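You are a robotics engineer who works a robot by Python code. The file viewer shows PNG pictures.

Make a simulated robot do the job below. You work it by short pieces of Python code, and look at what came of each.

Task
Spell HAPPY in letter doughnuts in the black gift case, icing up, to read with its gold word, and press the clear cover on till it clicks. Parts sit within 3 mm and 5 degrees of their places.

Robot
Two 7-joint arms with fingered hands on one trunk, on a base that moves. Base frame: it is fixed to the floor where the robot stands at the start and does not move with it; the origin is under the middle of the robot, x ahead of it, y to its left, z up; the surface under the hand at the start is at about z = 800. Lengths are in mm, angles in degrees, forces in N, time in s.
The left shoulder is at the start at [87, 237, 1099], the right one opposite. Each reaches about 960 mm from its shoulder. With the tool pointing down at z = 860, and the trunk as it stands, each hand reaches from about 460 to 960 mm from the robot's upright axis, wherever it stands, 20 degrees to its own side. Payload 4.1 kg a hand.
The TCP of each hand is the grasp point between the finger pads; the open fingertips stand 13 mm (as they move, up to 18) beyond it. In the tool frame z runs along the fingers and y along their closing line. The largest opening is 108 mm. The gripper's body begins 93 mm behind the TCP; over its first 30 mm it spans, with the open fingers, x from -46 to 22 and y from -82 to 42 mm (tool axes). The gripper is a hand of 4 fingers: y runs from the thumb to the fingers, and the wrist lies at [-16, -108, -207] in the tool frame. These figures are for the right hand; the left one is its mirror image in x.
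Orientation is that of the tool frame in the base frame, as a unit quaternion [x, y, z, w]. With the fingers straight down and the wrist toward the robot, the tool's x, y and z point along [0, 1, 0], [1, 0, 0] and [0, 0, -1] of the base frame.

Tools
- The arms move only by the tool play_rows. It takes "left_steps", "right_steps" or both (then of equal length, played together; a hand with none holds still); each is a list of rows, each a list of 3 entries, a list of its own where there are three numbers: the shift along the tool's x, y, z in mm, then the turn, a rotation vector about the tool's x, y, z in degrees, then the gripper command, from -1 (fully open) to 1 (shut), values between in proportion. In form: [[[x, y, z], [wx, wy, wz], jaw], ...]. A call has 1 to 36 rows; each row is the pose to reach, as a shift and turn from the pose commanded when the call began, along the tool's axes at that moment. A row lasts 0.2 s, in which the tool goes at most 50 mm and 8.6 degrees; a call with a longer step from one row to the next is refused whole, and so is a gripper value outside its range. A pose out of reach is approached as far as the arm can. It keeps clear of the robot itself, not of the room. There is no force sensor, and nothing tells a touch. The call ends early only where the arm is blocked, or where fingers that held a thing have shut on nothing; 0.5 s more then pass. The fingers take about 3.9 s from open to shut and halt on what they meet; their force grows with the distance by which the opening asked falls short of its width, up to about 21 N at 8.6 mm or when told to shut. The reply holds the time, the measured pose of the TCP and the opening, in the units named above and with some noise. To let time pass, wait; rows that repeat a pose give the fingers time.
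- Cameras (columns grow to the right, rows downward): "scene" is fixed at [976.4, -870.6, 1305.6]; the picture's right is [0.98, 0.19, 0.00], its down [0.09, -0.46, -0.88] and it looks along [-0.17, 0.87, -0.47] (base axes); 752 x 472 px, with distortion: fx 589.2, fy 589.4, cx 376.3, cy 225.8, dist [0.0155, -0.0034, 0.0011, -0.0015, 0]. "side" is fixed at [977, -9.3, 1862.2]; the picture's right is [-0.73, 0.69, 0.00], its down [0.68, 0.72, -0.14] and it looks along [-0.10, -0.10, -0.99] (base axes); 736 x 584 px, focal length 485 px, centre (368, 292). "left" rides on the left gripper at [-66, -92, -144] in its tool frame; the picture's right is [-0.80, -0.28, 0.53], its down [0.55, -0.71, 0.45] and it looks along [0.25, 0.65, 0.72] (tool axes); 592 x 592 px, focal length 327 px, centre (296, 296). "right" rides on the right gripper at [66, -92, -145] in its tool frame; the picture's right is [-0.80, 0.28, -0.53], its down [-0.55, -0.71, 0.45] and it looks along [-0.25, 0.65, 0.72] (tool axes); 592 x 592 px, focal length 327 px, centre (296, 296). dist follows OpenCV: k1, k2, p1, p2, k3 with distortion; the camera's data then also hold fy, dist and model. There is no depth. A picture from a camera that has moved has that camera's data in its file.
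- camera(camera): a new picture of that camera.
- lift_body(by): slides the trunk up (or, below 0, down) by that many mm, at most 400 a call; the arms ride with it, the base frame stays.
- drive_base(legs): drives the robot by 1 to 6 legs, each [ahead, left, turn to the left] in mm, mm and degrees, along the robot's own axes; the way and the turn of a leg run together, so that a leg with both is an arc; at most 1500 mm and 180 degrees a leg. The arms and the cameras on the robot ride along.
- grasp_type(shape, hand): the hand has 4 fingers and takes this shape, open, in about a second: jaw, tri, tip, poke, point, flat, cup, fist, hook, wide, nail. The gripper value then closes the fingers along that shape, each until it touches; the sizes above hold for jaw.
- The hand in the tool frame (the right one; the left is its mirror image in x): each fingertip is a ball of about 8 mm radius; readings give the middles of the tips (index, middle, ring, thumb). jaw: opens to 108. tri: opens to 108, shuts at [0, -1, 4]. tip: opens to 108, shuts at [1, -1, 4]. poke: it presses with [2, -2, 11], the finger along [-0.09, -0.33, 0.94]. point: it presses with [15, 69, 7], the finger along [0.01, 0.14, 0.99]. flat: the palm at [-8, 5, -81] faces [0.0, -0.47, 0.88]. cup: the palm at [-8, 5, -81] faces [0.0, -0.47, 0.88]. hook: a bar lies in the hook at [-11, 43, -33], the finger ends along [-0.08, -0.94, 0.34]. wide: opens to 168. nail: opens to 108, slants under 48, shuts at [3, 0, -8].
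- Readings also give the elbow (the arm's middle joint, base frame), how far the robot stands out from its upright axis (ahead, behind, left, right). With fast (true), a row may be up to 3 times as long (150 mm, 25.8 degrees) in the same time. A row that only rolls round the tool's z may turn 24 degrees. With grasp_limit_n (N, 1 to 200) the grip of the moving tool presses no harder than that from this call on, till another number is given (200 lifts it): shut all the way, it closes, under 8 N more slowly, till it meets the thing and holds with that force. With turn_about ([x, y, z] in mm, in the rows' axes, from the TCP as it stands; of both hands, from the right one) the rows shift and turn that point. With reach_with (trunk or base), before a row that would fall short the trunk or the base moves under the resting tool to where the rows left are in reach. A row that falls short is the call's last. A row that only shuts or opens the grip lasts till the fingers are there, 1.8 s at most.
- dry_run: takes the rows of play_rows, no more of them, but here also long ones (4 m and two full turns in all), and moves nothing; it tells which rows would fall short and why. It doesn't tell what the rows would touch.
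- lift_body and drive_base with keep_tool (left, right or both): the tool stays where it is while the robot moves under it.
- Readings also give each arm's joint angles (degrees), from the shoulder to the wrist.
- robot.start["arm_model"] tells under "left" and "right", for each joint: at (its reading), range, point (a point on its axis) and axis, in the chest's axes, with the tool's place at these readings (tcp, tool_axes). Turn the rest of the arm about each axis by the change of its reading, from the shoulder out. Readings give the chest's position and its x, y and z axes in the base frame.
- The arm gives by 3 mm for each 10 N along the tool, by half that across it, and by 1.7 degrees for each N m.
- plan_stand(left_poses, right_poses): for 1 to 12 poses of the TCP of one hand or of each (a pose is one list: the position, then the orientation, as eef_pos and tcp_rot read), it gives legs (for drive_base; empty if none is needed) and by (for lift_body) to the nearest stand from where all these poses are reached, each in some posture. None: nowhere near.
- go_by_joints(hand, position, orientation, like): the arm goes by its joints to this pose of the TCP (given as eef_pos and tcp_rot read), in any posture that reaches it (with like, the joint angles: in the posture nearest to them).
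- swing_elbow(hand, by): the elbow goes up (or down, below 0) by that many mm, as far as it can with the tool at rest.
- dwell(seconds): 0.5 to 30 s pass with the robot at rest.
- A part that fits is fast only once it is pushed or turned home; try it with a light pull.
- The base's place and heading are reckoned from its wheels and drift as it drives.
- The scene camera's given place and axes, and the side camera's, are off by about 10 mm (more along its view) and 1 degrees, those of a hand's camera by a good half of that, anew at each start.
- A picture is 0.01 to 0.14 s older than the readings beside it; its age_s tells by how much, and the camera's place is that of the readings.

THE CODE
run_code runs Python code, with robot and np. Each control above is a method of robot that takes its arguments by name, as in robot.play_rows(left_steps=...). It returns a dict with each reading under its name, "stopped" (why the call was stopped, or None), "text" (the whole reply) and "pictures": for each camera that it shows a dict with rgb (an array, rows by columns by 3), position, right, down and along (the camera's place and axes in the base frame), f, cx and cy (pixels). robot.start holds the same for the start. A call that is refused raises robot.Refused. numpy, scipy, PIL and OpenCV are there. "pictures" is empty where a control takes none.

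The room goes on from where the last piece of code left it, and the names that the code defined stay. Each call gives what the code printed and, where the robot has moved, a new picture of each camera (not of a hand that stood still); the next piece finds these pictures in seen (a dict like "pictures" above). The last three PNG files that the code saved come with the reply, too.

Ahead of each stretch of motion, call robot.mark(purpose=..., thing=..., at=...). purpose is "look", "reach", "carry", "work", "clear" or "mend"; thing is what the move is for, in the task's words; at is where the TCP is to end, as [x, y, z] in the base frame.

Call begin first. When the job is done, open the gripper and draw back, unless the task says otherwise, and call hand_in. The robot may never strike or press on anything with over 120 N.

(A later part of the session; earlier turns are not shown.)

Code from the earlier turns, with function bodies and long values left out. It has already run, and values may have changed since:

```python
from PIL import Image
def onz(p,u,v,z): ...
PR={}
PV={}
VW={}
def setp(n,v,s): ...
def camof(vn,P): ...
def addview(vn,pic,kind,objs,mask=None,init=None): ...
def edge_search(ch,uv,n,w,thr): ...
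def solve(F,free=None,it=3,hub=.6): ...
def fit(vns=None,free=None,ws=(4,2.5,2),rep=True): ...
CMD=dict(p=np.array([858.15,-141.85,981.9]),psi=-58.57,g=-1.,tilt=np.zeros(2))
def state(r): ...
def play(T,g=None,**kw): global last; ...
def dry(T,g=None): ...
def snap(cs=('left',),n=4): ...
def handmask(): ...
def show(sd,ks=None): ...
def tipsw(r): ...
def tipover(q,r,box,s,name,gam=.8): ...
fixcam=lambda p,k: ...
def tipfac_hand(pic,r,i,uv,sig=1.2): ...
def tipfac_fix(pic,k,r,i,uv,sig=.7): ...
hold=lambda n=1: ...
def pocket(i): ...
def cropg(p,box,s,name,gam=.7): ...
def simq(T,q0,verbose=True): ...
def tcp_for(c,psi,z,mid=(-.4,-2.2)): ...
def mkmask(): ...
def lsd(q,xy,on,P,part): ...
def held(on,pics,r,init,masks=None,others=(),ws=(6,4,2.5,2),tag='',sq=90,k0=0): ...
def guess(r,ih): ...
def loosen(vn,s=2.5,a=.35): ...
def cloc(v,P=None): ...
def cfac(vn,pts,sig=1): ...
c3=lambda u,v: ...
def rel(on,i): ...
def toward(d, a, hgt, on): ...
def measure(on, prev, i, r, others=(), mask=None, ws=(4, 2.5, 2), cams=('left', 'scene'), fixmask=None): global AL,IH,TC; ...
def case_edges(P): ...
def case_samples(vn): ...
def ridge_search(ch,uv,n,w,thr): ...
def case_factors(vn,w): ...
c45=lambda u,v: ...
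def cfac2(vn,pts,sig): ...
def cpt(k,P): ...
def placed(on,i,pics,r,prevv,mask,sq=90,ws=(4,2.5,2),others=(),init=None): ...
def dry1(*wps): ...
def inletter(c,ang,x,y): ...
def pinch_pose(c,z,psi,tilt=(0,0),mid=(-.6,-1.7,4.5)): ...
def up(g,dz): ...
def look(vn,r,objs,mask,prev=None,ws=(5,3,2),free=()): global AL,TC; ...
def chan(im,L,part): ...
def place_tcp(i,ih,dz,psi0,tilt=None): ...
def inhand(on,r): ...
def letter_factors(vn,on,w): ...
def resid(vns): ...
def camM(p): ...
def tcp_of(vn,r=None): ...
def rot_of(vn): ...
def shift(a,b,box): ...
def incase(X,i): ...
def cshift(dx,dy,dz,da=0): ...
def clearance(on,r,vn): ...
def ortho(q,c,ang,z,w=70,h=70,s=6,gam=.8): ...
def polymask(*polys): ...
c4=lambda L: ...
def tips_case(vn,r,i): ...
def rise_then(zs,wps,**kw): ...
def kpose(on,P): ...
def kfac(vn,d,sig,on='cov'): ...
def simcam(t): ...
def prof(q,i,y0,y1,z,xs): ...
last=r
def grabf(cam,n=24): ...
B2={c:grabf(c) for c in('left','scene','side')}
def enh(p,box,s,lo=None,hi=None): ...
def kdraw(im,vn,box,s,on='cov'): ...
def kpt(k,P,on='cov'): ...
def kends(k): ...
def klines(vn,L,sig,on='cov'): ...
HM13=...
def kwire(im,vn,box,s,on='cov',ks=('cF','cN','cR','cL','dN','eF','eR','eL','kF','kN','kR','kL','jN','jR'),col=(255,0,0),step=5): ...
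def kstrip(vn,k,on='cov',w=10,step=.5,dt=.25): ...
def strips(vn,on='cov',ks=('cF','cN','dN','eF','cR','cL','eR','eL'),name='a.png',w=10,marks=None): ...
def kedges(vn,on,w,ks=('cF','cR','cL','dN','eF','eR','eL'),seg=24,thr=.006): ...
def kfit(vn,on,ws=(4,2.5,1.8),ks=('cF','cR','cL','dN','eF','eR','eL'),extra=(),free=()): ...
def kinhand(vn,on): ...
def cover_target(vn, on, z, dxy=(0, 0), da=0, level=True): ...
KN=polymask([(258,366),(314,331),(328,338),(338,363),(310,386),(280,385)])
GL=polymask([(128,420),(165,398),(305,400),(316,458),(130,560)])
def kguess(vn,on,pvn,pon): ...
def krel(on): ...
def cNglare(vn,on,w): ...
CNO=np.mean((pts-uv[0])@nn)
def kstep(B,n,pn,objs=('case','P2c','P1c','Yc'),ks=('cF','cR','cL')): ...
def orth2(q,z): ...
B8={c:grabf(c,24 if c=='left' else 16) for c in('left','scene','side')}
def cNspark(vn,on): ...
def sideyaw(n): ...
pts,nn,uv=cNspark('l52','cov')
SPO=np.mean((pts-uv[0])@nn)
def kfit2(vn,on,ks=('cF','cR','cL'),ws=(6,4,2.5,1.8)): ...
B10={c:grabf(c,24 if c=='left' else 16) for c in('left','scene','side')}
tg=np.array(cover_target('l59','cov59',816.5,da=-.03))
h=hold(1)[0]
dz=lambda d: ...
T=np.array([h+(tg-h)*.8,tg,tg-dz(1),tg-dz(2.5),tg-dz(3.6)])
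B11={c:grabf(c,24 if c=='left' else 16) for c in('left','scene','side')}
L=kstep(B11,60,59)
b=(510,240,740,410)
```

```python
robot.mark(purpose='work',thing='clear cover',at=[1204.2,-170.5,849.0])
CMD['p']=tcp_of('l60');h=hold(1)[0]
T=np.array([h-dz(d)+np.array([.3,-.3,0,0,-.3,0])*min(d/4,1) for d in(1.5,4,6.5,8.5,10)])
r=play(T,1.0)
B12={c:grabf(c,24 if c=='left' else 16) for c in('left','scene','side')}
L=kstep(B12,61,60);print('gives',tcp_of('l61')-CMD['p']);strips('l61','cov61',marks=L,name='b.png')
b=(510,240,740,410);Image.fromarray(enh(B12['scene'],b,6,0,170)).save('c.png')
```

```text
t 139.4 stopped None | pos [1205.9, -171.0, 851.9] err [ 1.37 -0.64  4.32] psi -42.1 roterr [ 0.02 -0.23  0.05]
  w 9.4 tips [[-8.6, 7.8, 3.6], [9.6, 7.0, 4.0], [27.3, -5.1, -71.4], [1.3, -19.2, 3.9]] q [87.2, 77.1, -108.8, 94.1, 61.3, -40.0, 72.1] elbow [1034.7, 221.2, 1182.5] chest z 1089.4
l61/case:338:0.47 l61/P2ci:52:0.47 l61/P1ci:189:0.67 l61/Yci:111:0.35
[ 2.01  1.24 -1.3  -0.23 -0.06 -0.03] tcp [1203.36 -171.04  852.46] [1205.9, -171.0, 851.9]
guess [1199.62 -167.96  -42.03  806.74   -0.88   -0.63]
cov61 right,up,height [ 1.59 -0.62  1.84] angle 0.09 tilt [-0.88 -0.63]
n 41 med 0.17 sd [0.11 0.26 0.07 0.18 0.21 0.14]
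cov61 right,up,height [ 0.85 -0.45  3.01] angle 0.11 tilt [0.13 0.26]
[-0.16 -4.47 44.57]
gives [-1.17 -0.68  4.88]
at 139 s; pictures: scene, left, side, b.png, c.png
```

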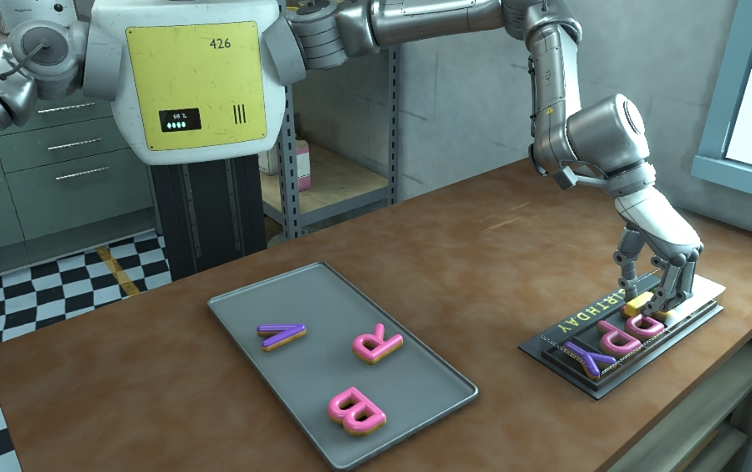

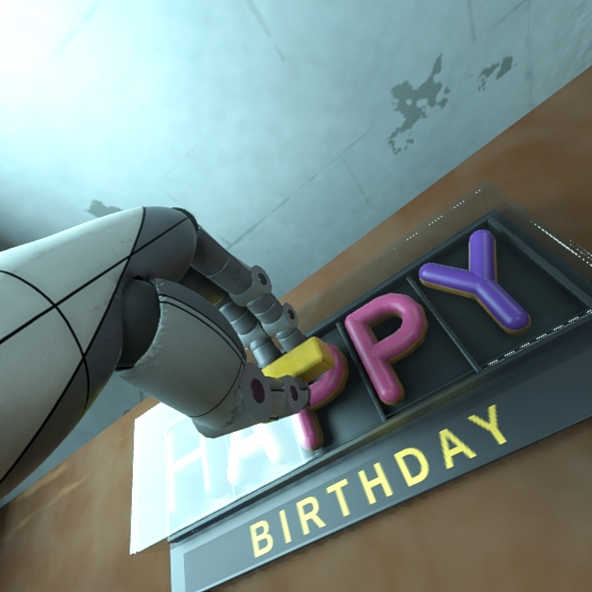

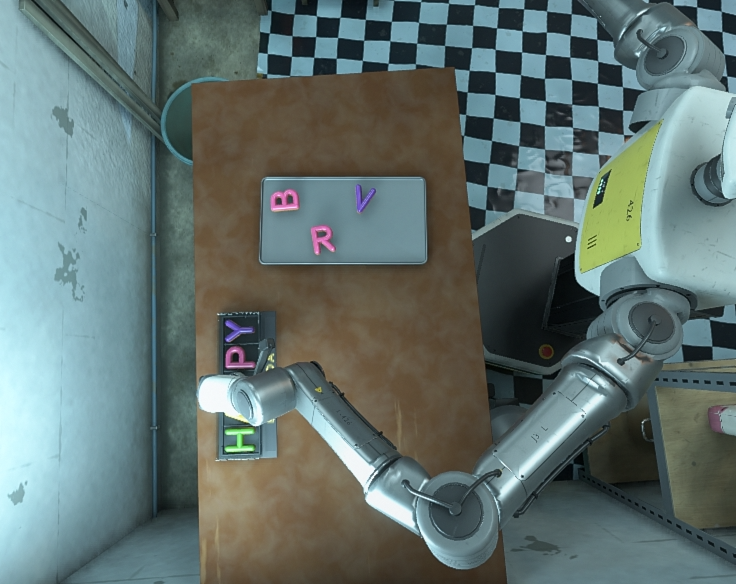

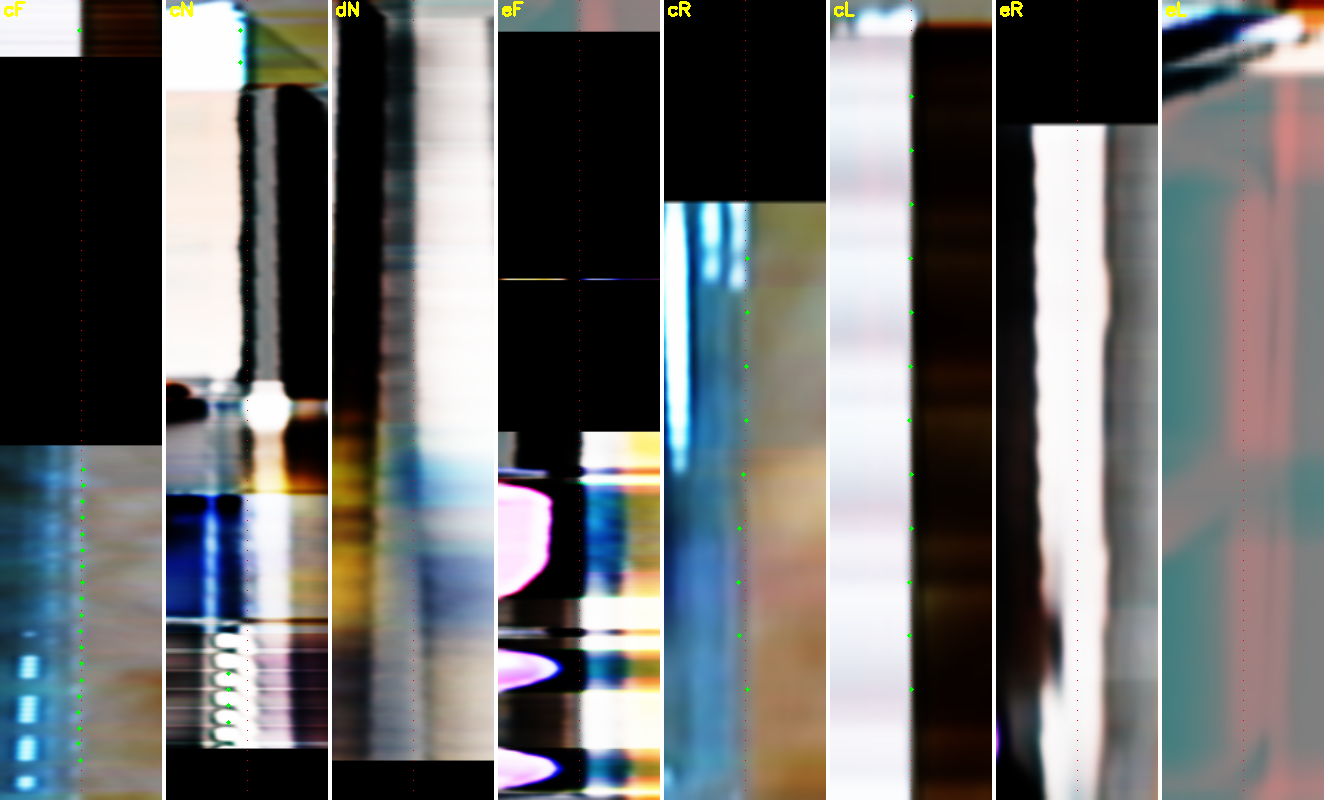

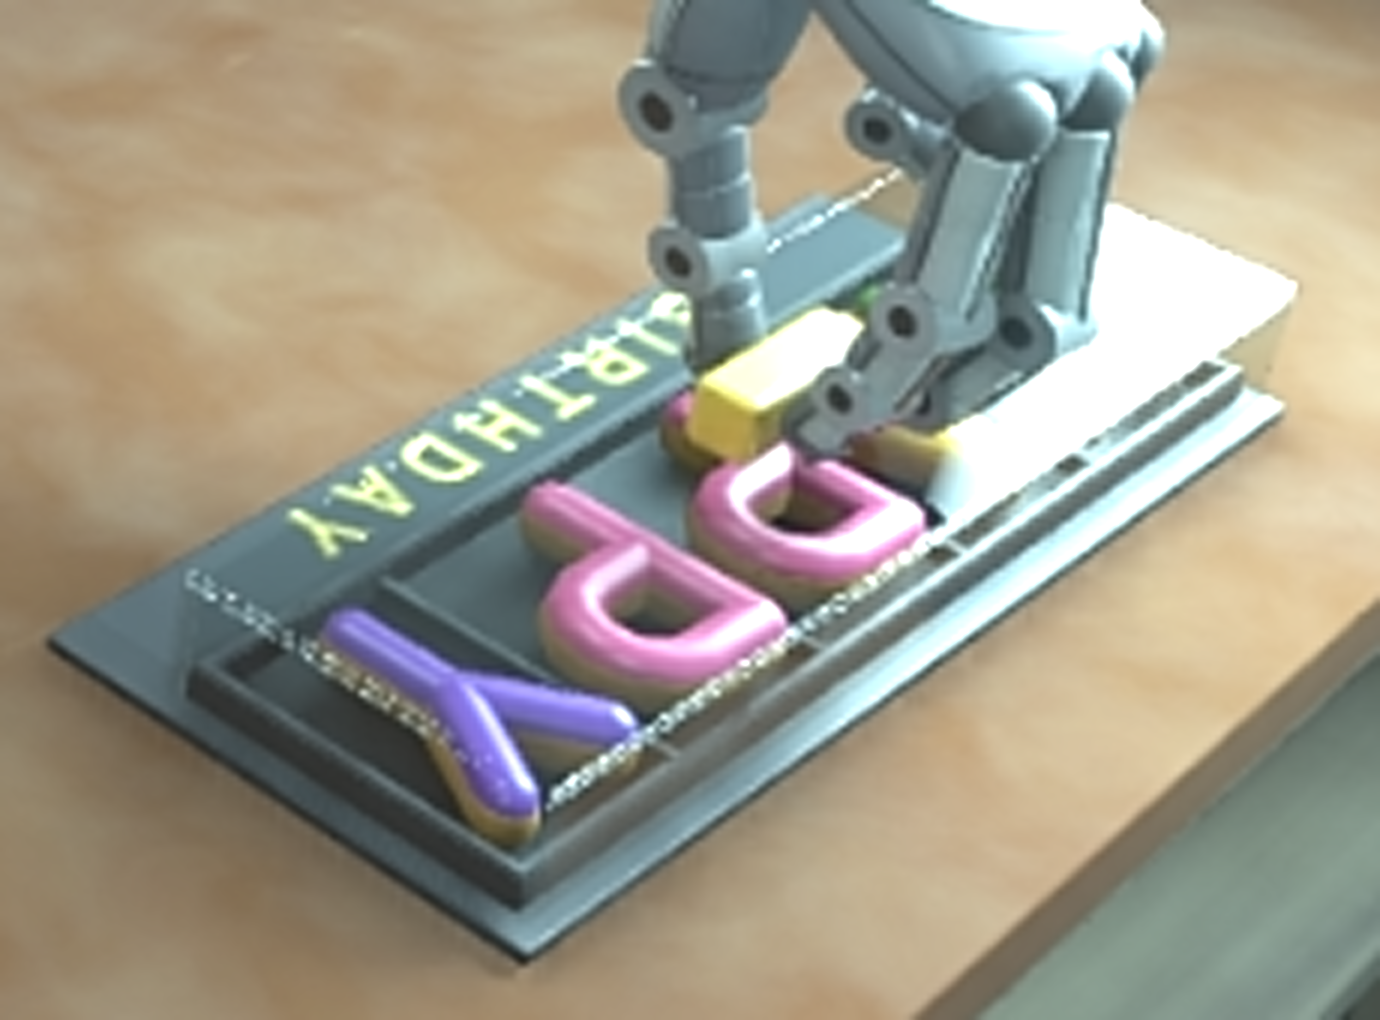

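```python
h=hold(1)[0]
T=np.array([h-dz(d) for d in(2,4.5,6.5,8)])
r=play(T,1.0)
B13={c:grabf(c,24 if c=='left' else 16) for c in('left','scene','side')}
L=kstep(B13,62,61);print('gives',tcp_of('l62')-CMD['p']);strips('l62','cov62',marks=L,name='b.png')
b=(510,240,740,410);Image.fromarray(enh(B13['scene'],b,6,0,170)).save('c.png')
```

```text
t 140.7 stopped None | pos [1206.3, -170.5, 850.4] err [ 1.77 -0.14 10.82] psi -42.1 roterr [-0.09 -0.28  0.05]
  w 10.4 tips [[-8.6, 7.8, 3.6], [9.6, 7.0, 4.0], [27.3, -5.1, -71.4], [0.7, -19.5, 2.6]] q [86.7, 76.8, -108.6, 93.8, 60.9, -39.7, 72.3] elbow [1037.8, 222.3, 1179.3] chest z 1088.8
l62/case:338:0.43 l62/P2ci:41:0.48 l62/P1ci:189:0.67 l62/Yci:107:0.37
[ 1.07  0.67 -0.85 -0.14 -0.06 -0.06] tcp [1203.04 -171.25  850.15] [1206.3, -170.5, 850.4]
guess [1200.06 -167.86  -42.03  805.58    0.36    0.25]
cov62 right,up,height [ 1.22 -0.37  0.68] angle 0.09 tilt [0.36 0.25]
n 38 med 0.22 sd [0.15 0.76 0.33 0.59 0.32 0.41]
cov62 right,up,height [-3.52 -3.18  4.46] angle -1.97 tilt [ 2.1  -2.22]
[ 4.64 -7.28 40.87]
gives [-1.49 -0.88 10.57]
at 141 s; pictures: scene, side, b.png, c.png
```

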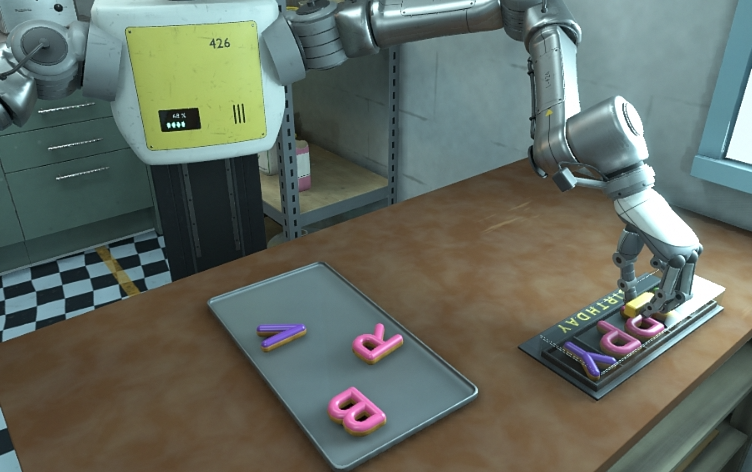

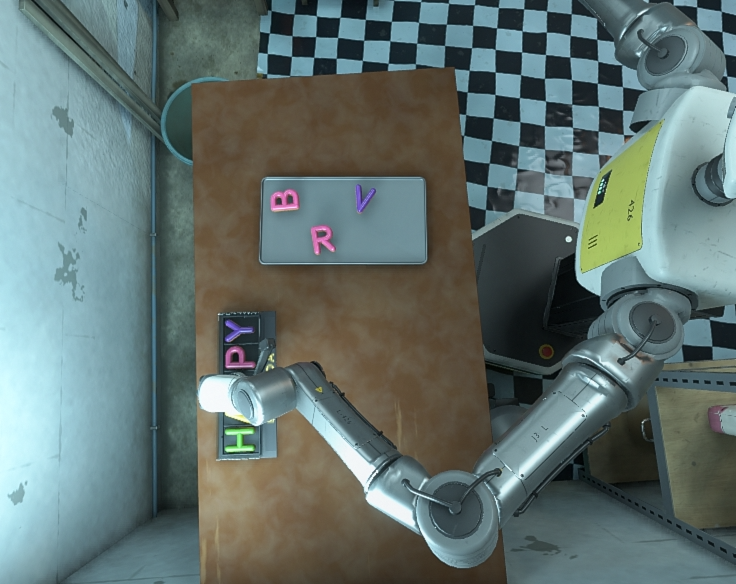

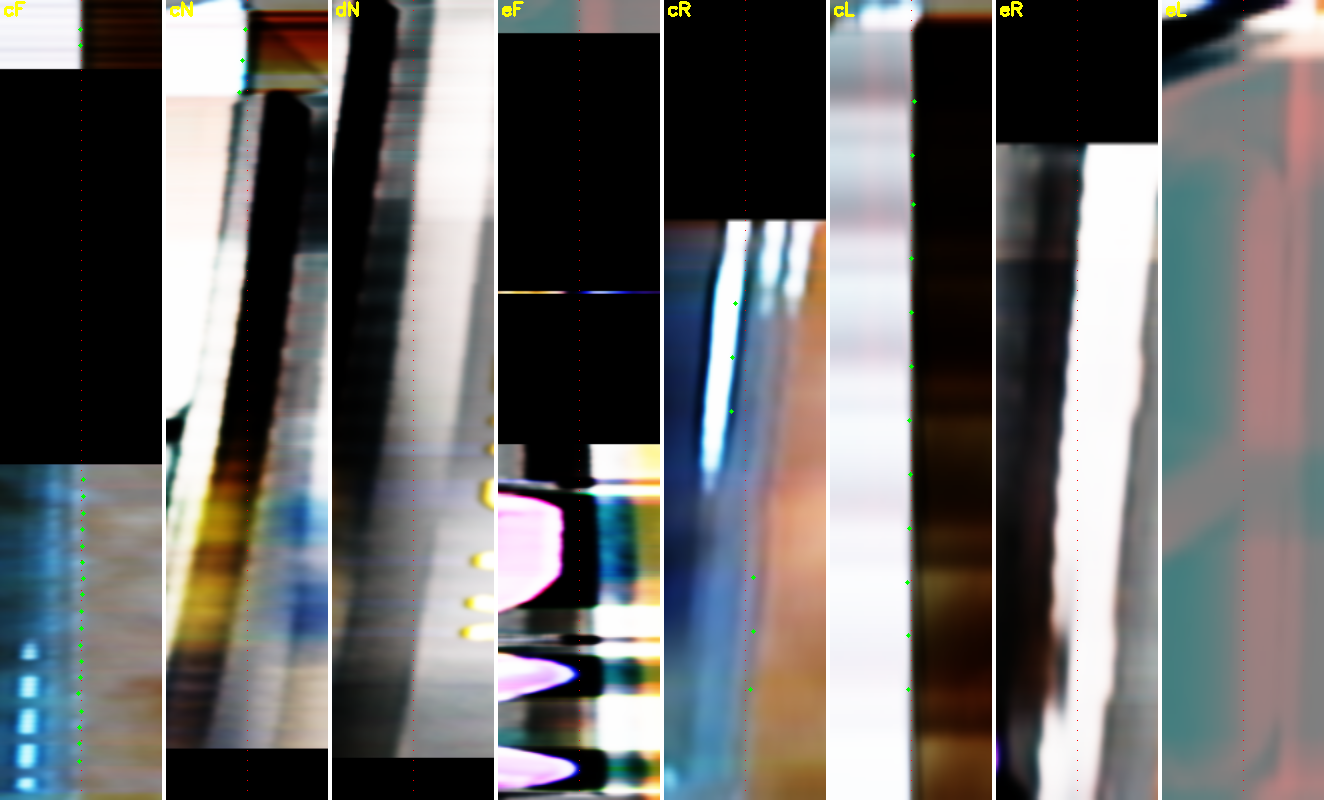

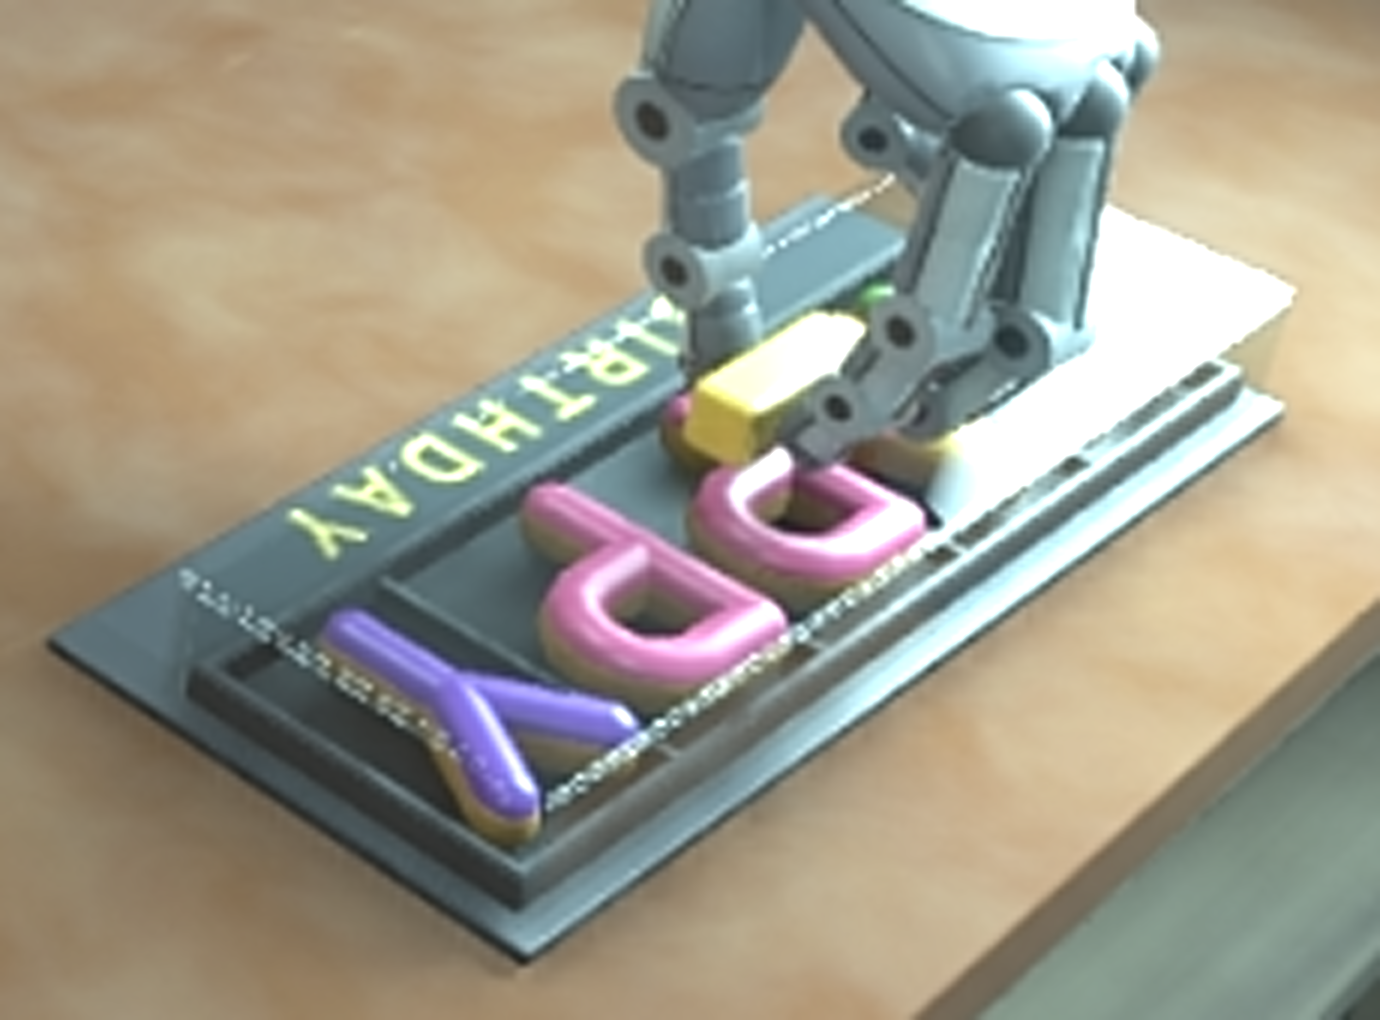

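```python
setp('cov62',PV['cov61']-[0,0,0,.8,0,0],[1,1,.3,2,.5,.5])
L=kfit2('l62','cov62',ws=(2.5,2,1.8));strips('l62','cov62',marks=L,name='b.png');print(kinhand('l62','cov62')[0])
rows=[]
for b in((690,275,730,320),(575,355,615,400),(520,320,560,365)):
    rows.append(np.hstack([enh(B['scene'],b,8,30,150 if b[0]>600 else 110) for B in(B2,B10,B11,B12,B13)]))
Image.fromarray(np.vstack(rows)).save('a.png')
Image.fromarray(np.vstack([np.hstack([enh(B['left'],b,6,30,hi) for B in(B11,B12,B13)]) for b,hi in(((125,505,205,570),190),((455,175,535,245),120))])).save('c.png')
```

```text
n 42 med 0.14 sd [0.1  0.38 0.16 0.27 0.21 0.21]
cov62 right,up,height [ 1.26 -0.69  1.77] angle 0.30 tilt [0.04 0.48]
[-0.18 -4.79 43.48]
at 141 s; pictures: b.png, a.png, c.png
```

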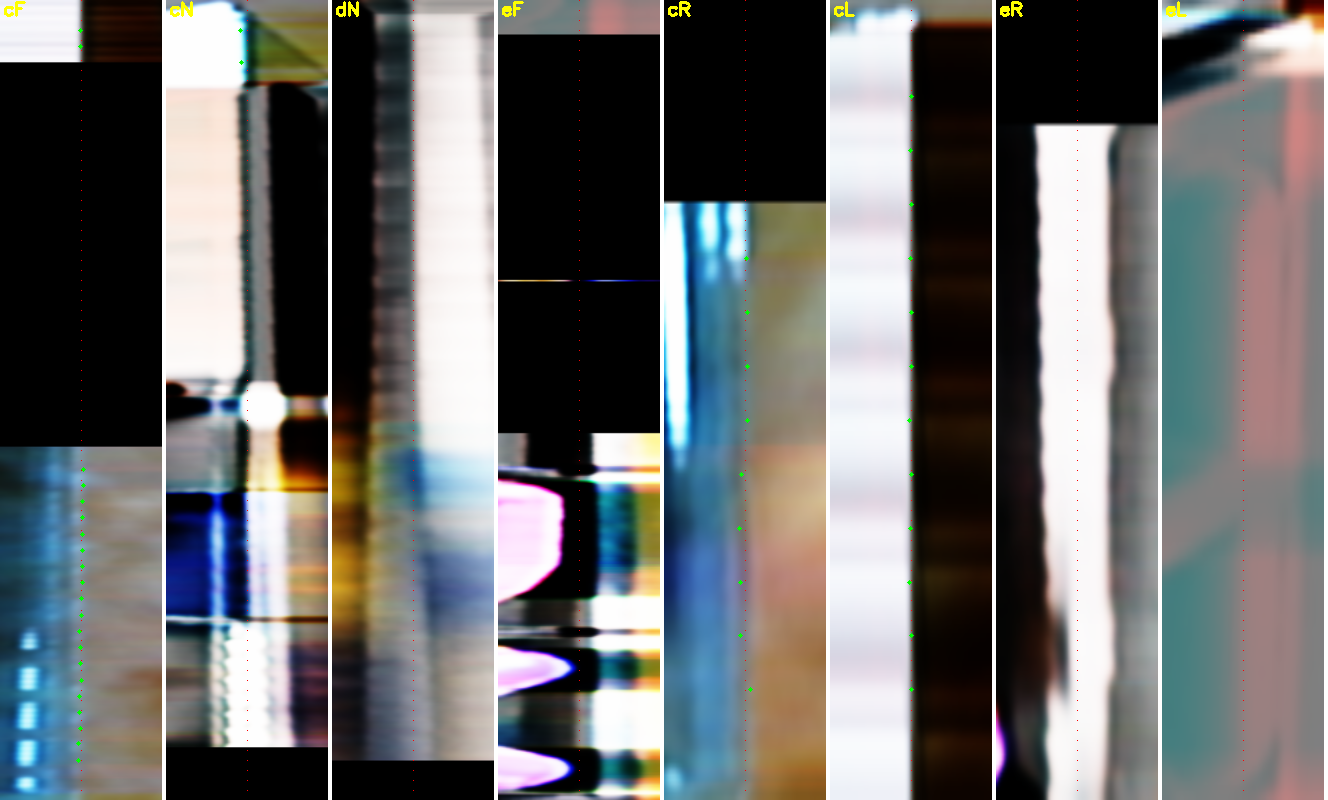

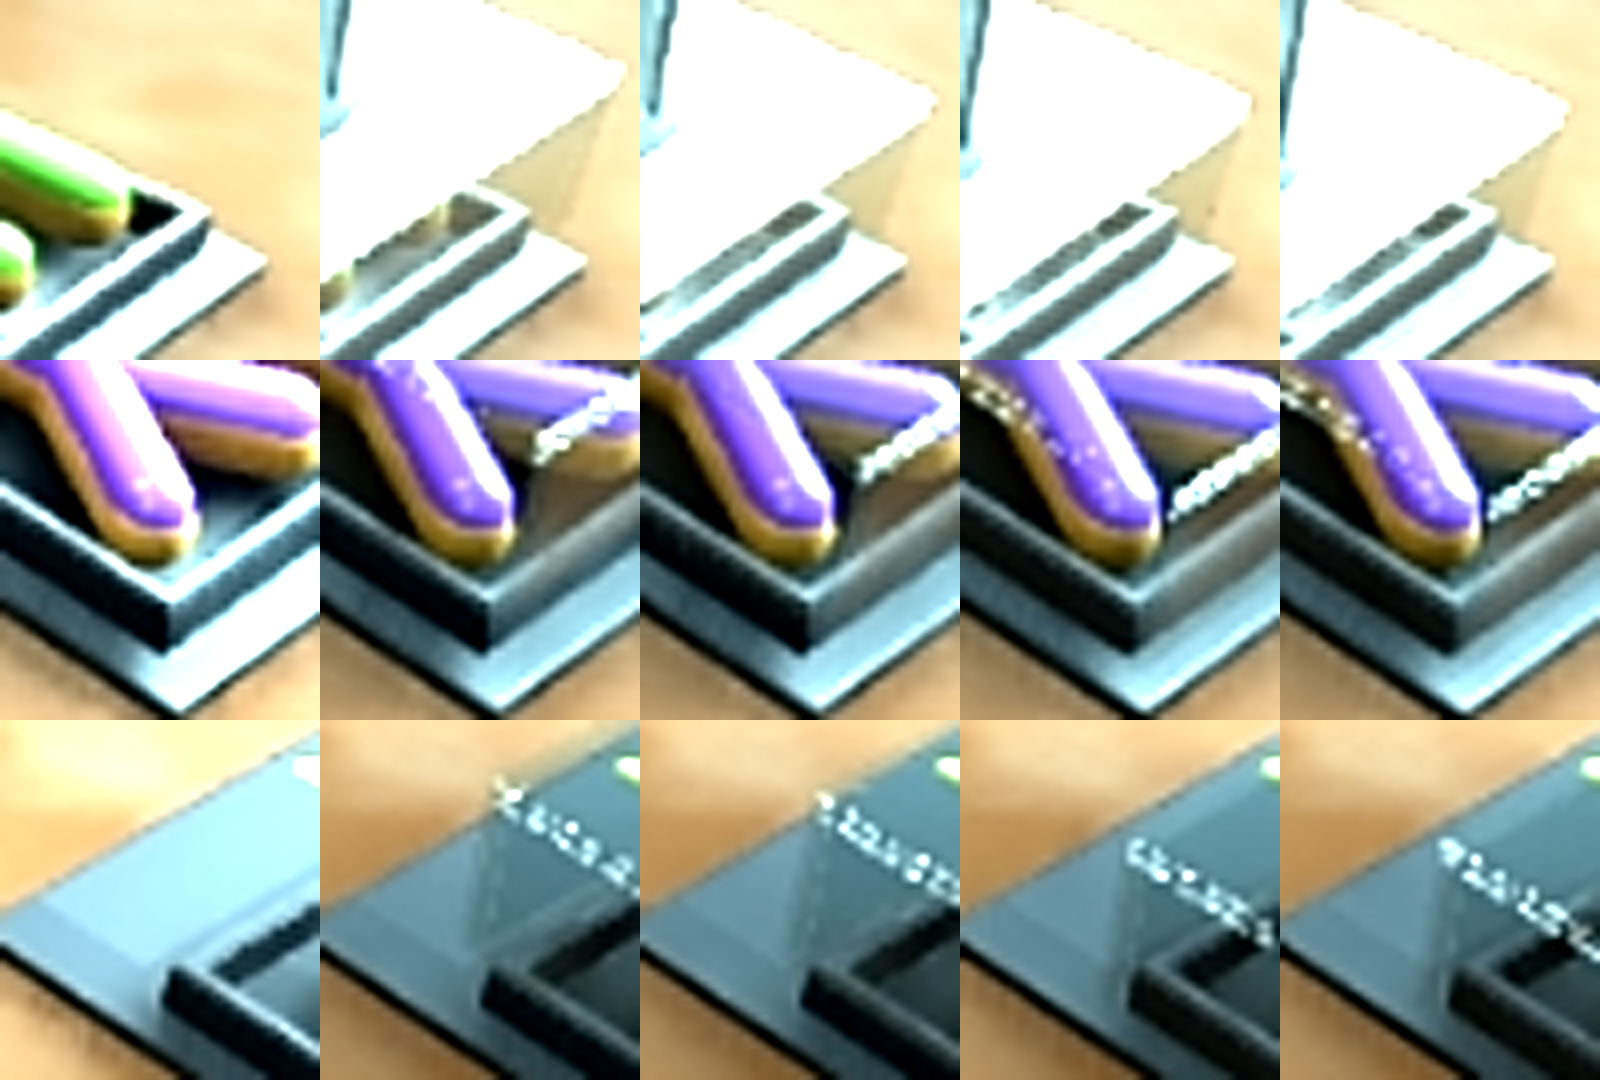

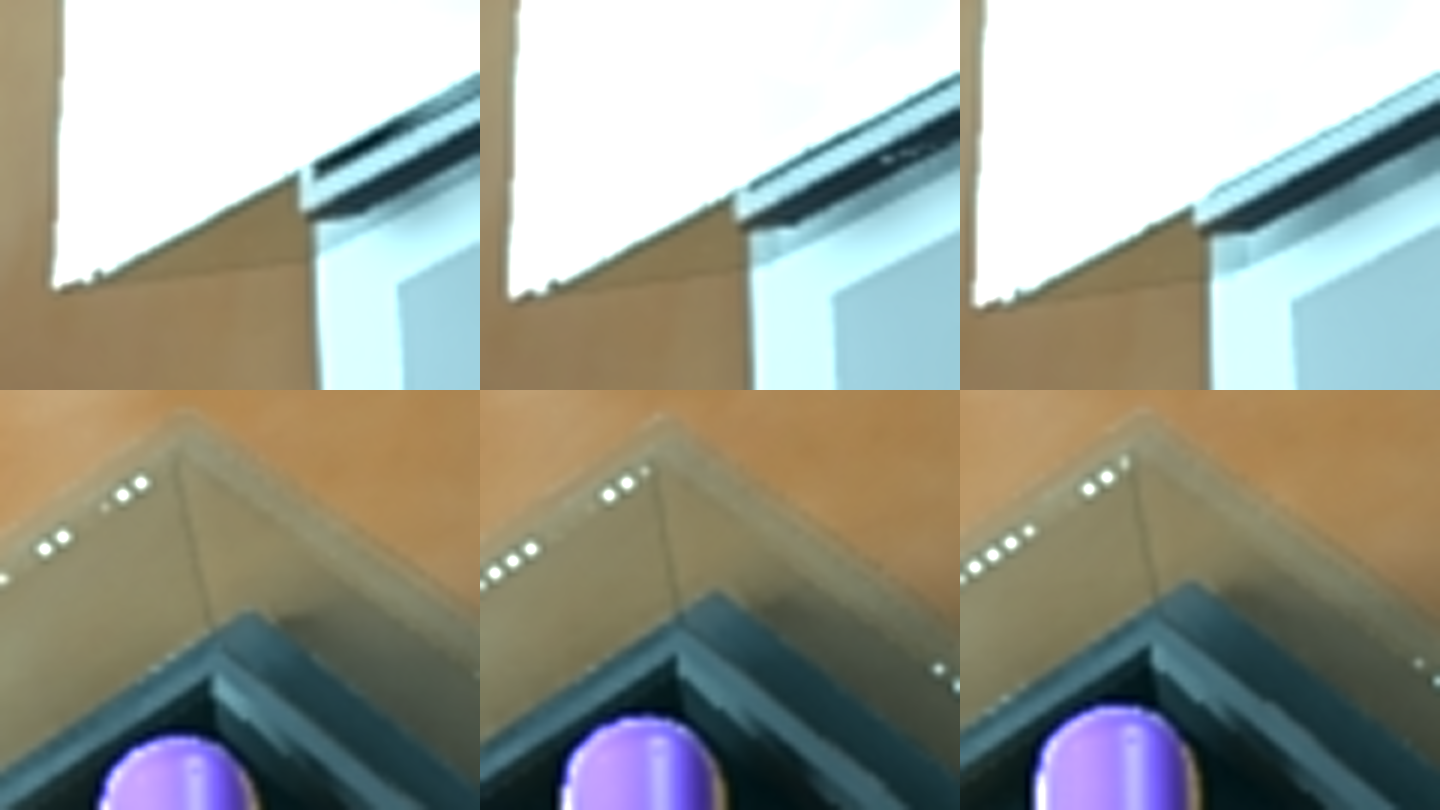

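```python
h=hold(1)[0]
T=np.array([h-dz(d) for d in(2,4.5,6.5)])
r=play(T,1.0)
B14={c:grabf(c,24 if c=='left' else 16) for c in('left','scene','side')}
def kstep2(B,n,pn):
    vn,on='l%d'%n,'cov%d'%n
    addview(vn,B['left'],'left',['case','P2c','P1c','Yc'],HM13|KN|GL);loosen(vn,2.5,.2);PV['v'+vn]=PV['vl%d'%pn].copy()
    fit([vn],['v'+vn],ws=(4,2.5,2));print(PV['v'+vn],'tcp',tcp_of(vn),last['left_eef_pos'])
    VW[vn]['mask']=HM13|KN;c=PV['cov%d'%pn];setp(on,[c[0],c[1],PV['case'][2]+.1,c[3],.1,.25],[1,1,.05,2,.3,.3])
    L=kfit2(vn,on,ws=(2.5,2,1.8));print(kinhand(vn,on)[0]);return L
L=kstep2(B13,62,61);L=kstep2(B14,63,62);print('gives',tcp_of('l63')-CMD['p'])
def edge_v(B,u0,u1,vfun,sign,ch=(0,0,1),w=5):
    im=B['scene']['rgbf']@np.array(ch,float);us=np.arange(u0,u1)+.5;uv=np.c_[us,vfun(us)];n=np.tile([0,sign*1.],(len(us),1))
    e,ok=edge_search(im,uv,n,w,5);return np.median((e-uv)[ok,1])
for nm,B in(('rim',B8),('in',B11),('15N',B12),('35N',B13),('55N',B14)):
    print(nm,'left top edge',edge_v(B,700,720,lambda u:277+(u-700)*.46,-1).round(2),'far top edge',edge_v(B,714,723,lambda u:297+(u-714)*-.66,1).round(2),'plate edge',edge_v(B,530,585,lambda u:355+(u-530)*.66,-1,(1,0,-1),3).round(2))
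rows=[]
for b in((690,275,730,320),(575,355,615,400),(615,285,655,330)):
    rows.append(np.hstack([enh(B['scene'],b,8,30,230 if b[0]>600 else 110) for B in(B12,B13,B14)]))
Image.fromarray(np.vstack(rows)).save('a.png')
Image.fromarray(np.vstack([np.hstack([enh(B['left'],b,6,30,hi) for B in(B12,B13,B14)]) for b,hi in(((125,505,205,570),190),((455,175,535,245),120))])).save('c.png')
```

```text
t 141.5 stopped None | pos [1205.9, -170.4, 850.4] err [ 1.37 -0.04 17.32] psi -42.2 roterr [-0.09 -0.28  0.16]
  w 9.2 tips [[-8.6, 7.8, 3.6], [10.2, 7.8, 4.2], [27.3, -5.1, -71.4], [0.6, -18.9, 2.9]] q [86.5, 76.6, -108.5, 93.4, 61.2, -39.5, 71.9] elbow [1036.1, 217.0, 1180.0] chest z 1089.4
l62/case:338:0.43 l62/P2ci:41:0.48 l62/P1ci:189:0.69 l62/Yci:107:0.37
[ 1.17  0.77 -0.89 -0.11 -0.09 -0.06] tcp [1203.02 -171.24  850.15] [1205.9, -170.4, 850.4]
n 42 med 0.14 sd [0.1  0.2  0.05 0.14 0.18 0.09]
cov62 right,up,height [ 1.   -0.95  2.06] angle 0.11 tilt [0.16 0.27]
[ 0.09 -5.06 43.2 ]
l63/case:340:0.45 l63/P2ci:38:0.45 l63/P1ci:184:0.68 l63/Yci:125:0.35
[ 2.94  0.37 -2.05 -0.16 -0.1   0.02] tcp [1202.78 -171.05  850.1 ] [1205.9, -170.4, 850.4]
n 42 med 0.14 sd [0.1  0.2  0.05 0.14 0.18 0.09]
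cov63 right,up,height [ 0.92 -0.94  2.02] angle 0.11 tilt [0.15 0.24]
[ 0.19 -4.7  43.2 ]
gives [-1.75 -0.69 17.03]
numpy/_core/fromnumeric.py:3860: RuntimeWarning: Mean of empty slice.
  return _methods._mean(a, axis=axis, dtype=dtype,
numpy/_core/_methods.py:144: RuntimeWarning: invalid value encountered in scalar divide
  ret = ret.dtype.type(ret / rcount)
rim left top edge nan far top edge -0.37 plate edge 1.42
in left top edge -2.15 far top edge 0.22 plate edge 1.38
15N left top edge -1.22 far top edge 0.86 plate edge 0.98
35N left top edge -0.38 far top edge 1.03 plate edge 1.11
55N left top edge -0.38 far top edge 1.05 plate edge 1.1
at 142 s; pictures: scene, side, a.png, c.png
```

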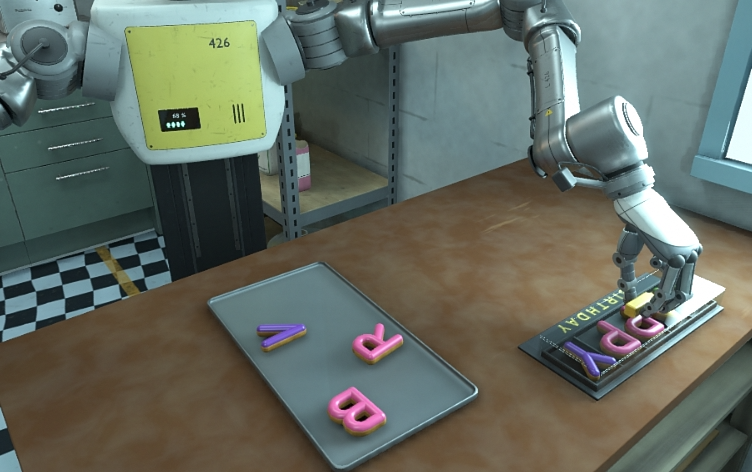

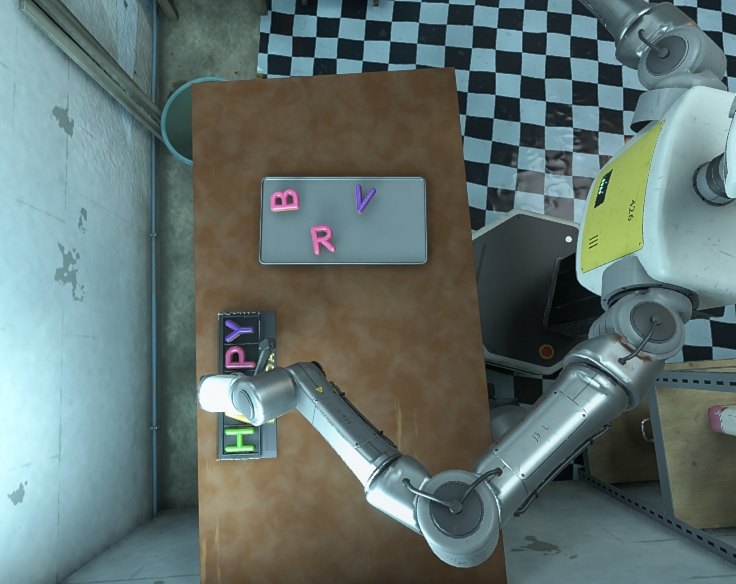

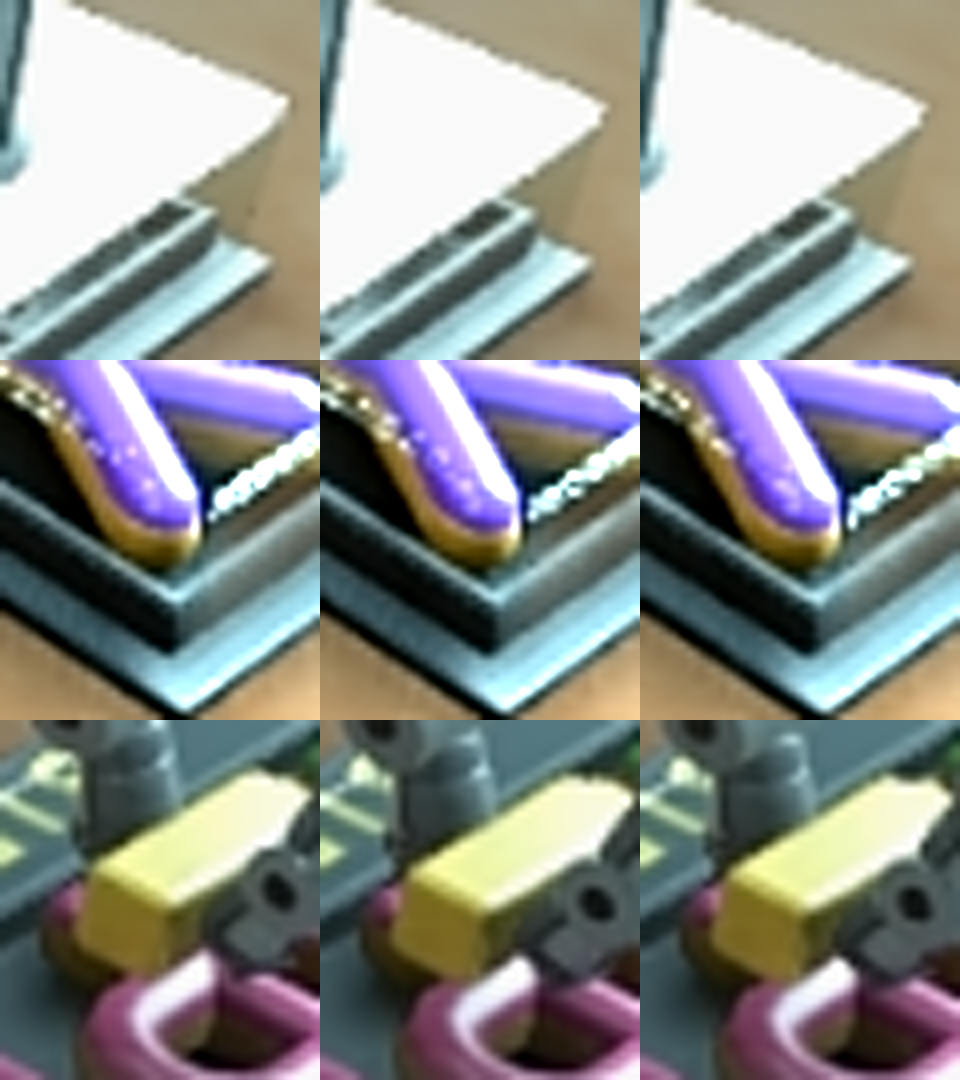

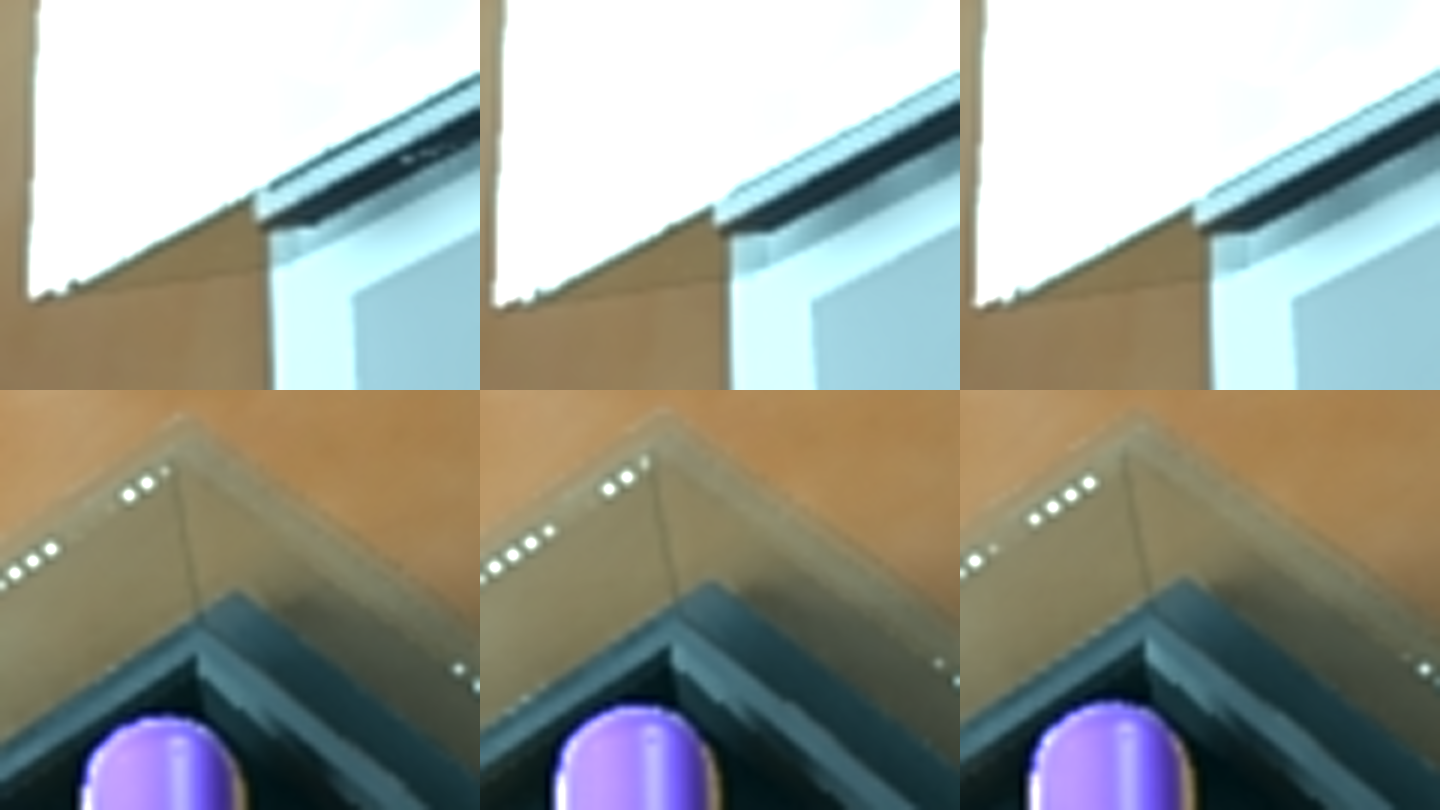

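```python
robot.mark(purpose='work',thing='clear cover',at=[1204.5,-170.4,855.0])
h=hold(1)[0];z0=h[2];print(z0)
T=np.array([h+dz(z-z0) for z in(836,842,847.5,851,853,854.4,855.2)])
r=play(T,1.0)
B15={c:grabf(c,24 if c=='left' else 16) for c in('left','scene','side')}
L=kstep2(B15,64,63);print('gives',tcp_of('l64')-CMD['p'])
for nm,B in(('15N',B12),('35N',B13),('55N',B14),('pull',B15)):
    print(nm,'left top edge',edge_v(B,700,720,lambda u:277+(u-700)*.46,-1).round(2),'far top edge',edge_v(B,714,723,lambda u:297+(u-714)*-.66,1).round(2),'plate edge',edge_v(B,530,585,lambda u:355+(u-530)*.66,-1,(1,0,-1),3).round(2),'far plate edge',edge_v(B,680,715,lambda u:339+(u-680)*-.72,-1,(1,0,-1),3).round(2))
rows=[]
for b in((690,275,730,320),(575,360,615,405),(512,320,552,365)):
    rows.append(np.hstack([enh(B['scene'],b,8,30,230 if b[0]>600 else 130) for B in(B14,B15)]))
Image.fromarray(np.vstack(rows)).save('a.png')
Image.fromarray(np.vstack([np.hstack([enh(B['left'],b,6,30,hi) for B in(B12,B14,B15)]) for b,hi in(((125,505,205,570),190),((455,175,535,245),120))])).save('c.png')
```

```text
833.0775450920378
t 143.1 stopped None | pos [1207.0, -169.5, 855.6] err [2.47 0.86 0.4 ] psi -42.1 roterr [ 0.02 -0.23  0.05]
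  w 6.6 tips [[-8.9, 9.1, 4.7], [9.8, 8.1, 4.7], [27.3, -5.1, -71.4], [1.2, -18.9, 3.7]] q [88.2, 77.4, -109.8, 94.7, 61.4, -39.9, 72.3] elbow [1034.9, 218.0, 1189.2] chest z 1088.8
l64/case:337:0.57 l64/P2ci:44:0.45 l64/P1ci:185:0.68 l64/Yci:130:0.37
[ 5.56  1.49 -0.13  0.04 -0.08  0.97] tcp [1202.5  -170.5   852.11] [1207.0, -169.5, 855.6]
n 42 med 0.14 sd [0.1  0.18 0.04 0.14 0.15 0.09]
cov64 right,up,height [ 0.95 -0.83  1.69] angle 0.13 tilt [0.05 0.04]
[-0.62 -3.76 45.55]
gives [-2.03 -0.14 -3.09]
15N left top edge -1.22 far top edge 0.86 plate edge 0.98 far plate edge 1.48
35N left top edge -0.38 far top edge 1.03 plate edge 1.11 far plate edge 1.65
55N left top edge -0.38 far top edge 1.05 plate edge 1.1 far plate edge 1.67
pull left top edge -1.15 far top edge -0.05 plate edge -2.0 far plate edge 0.96
at 143 s; pictures: scene, left, side, a.png, c.png
```

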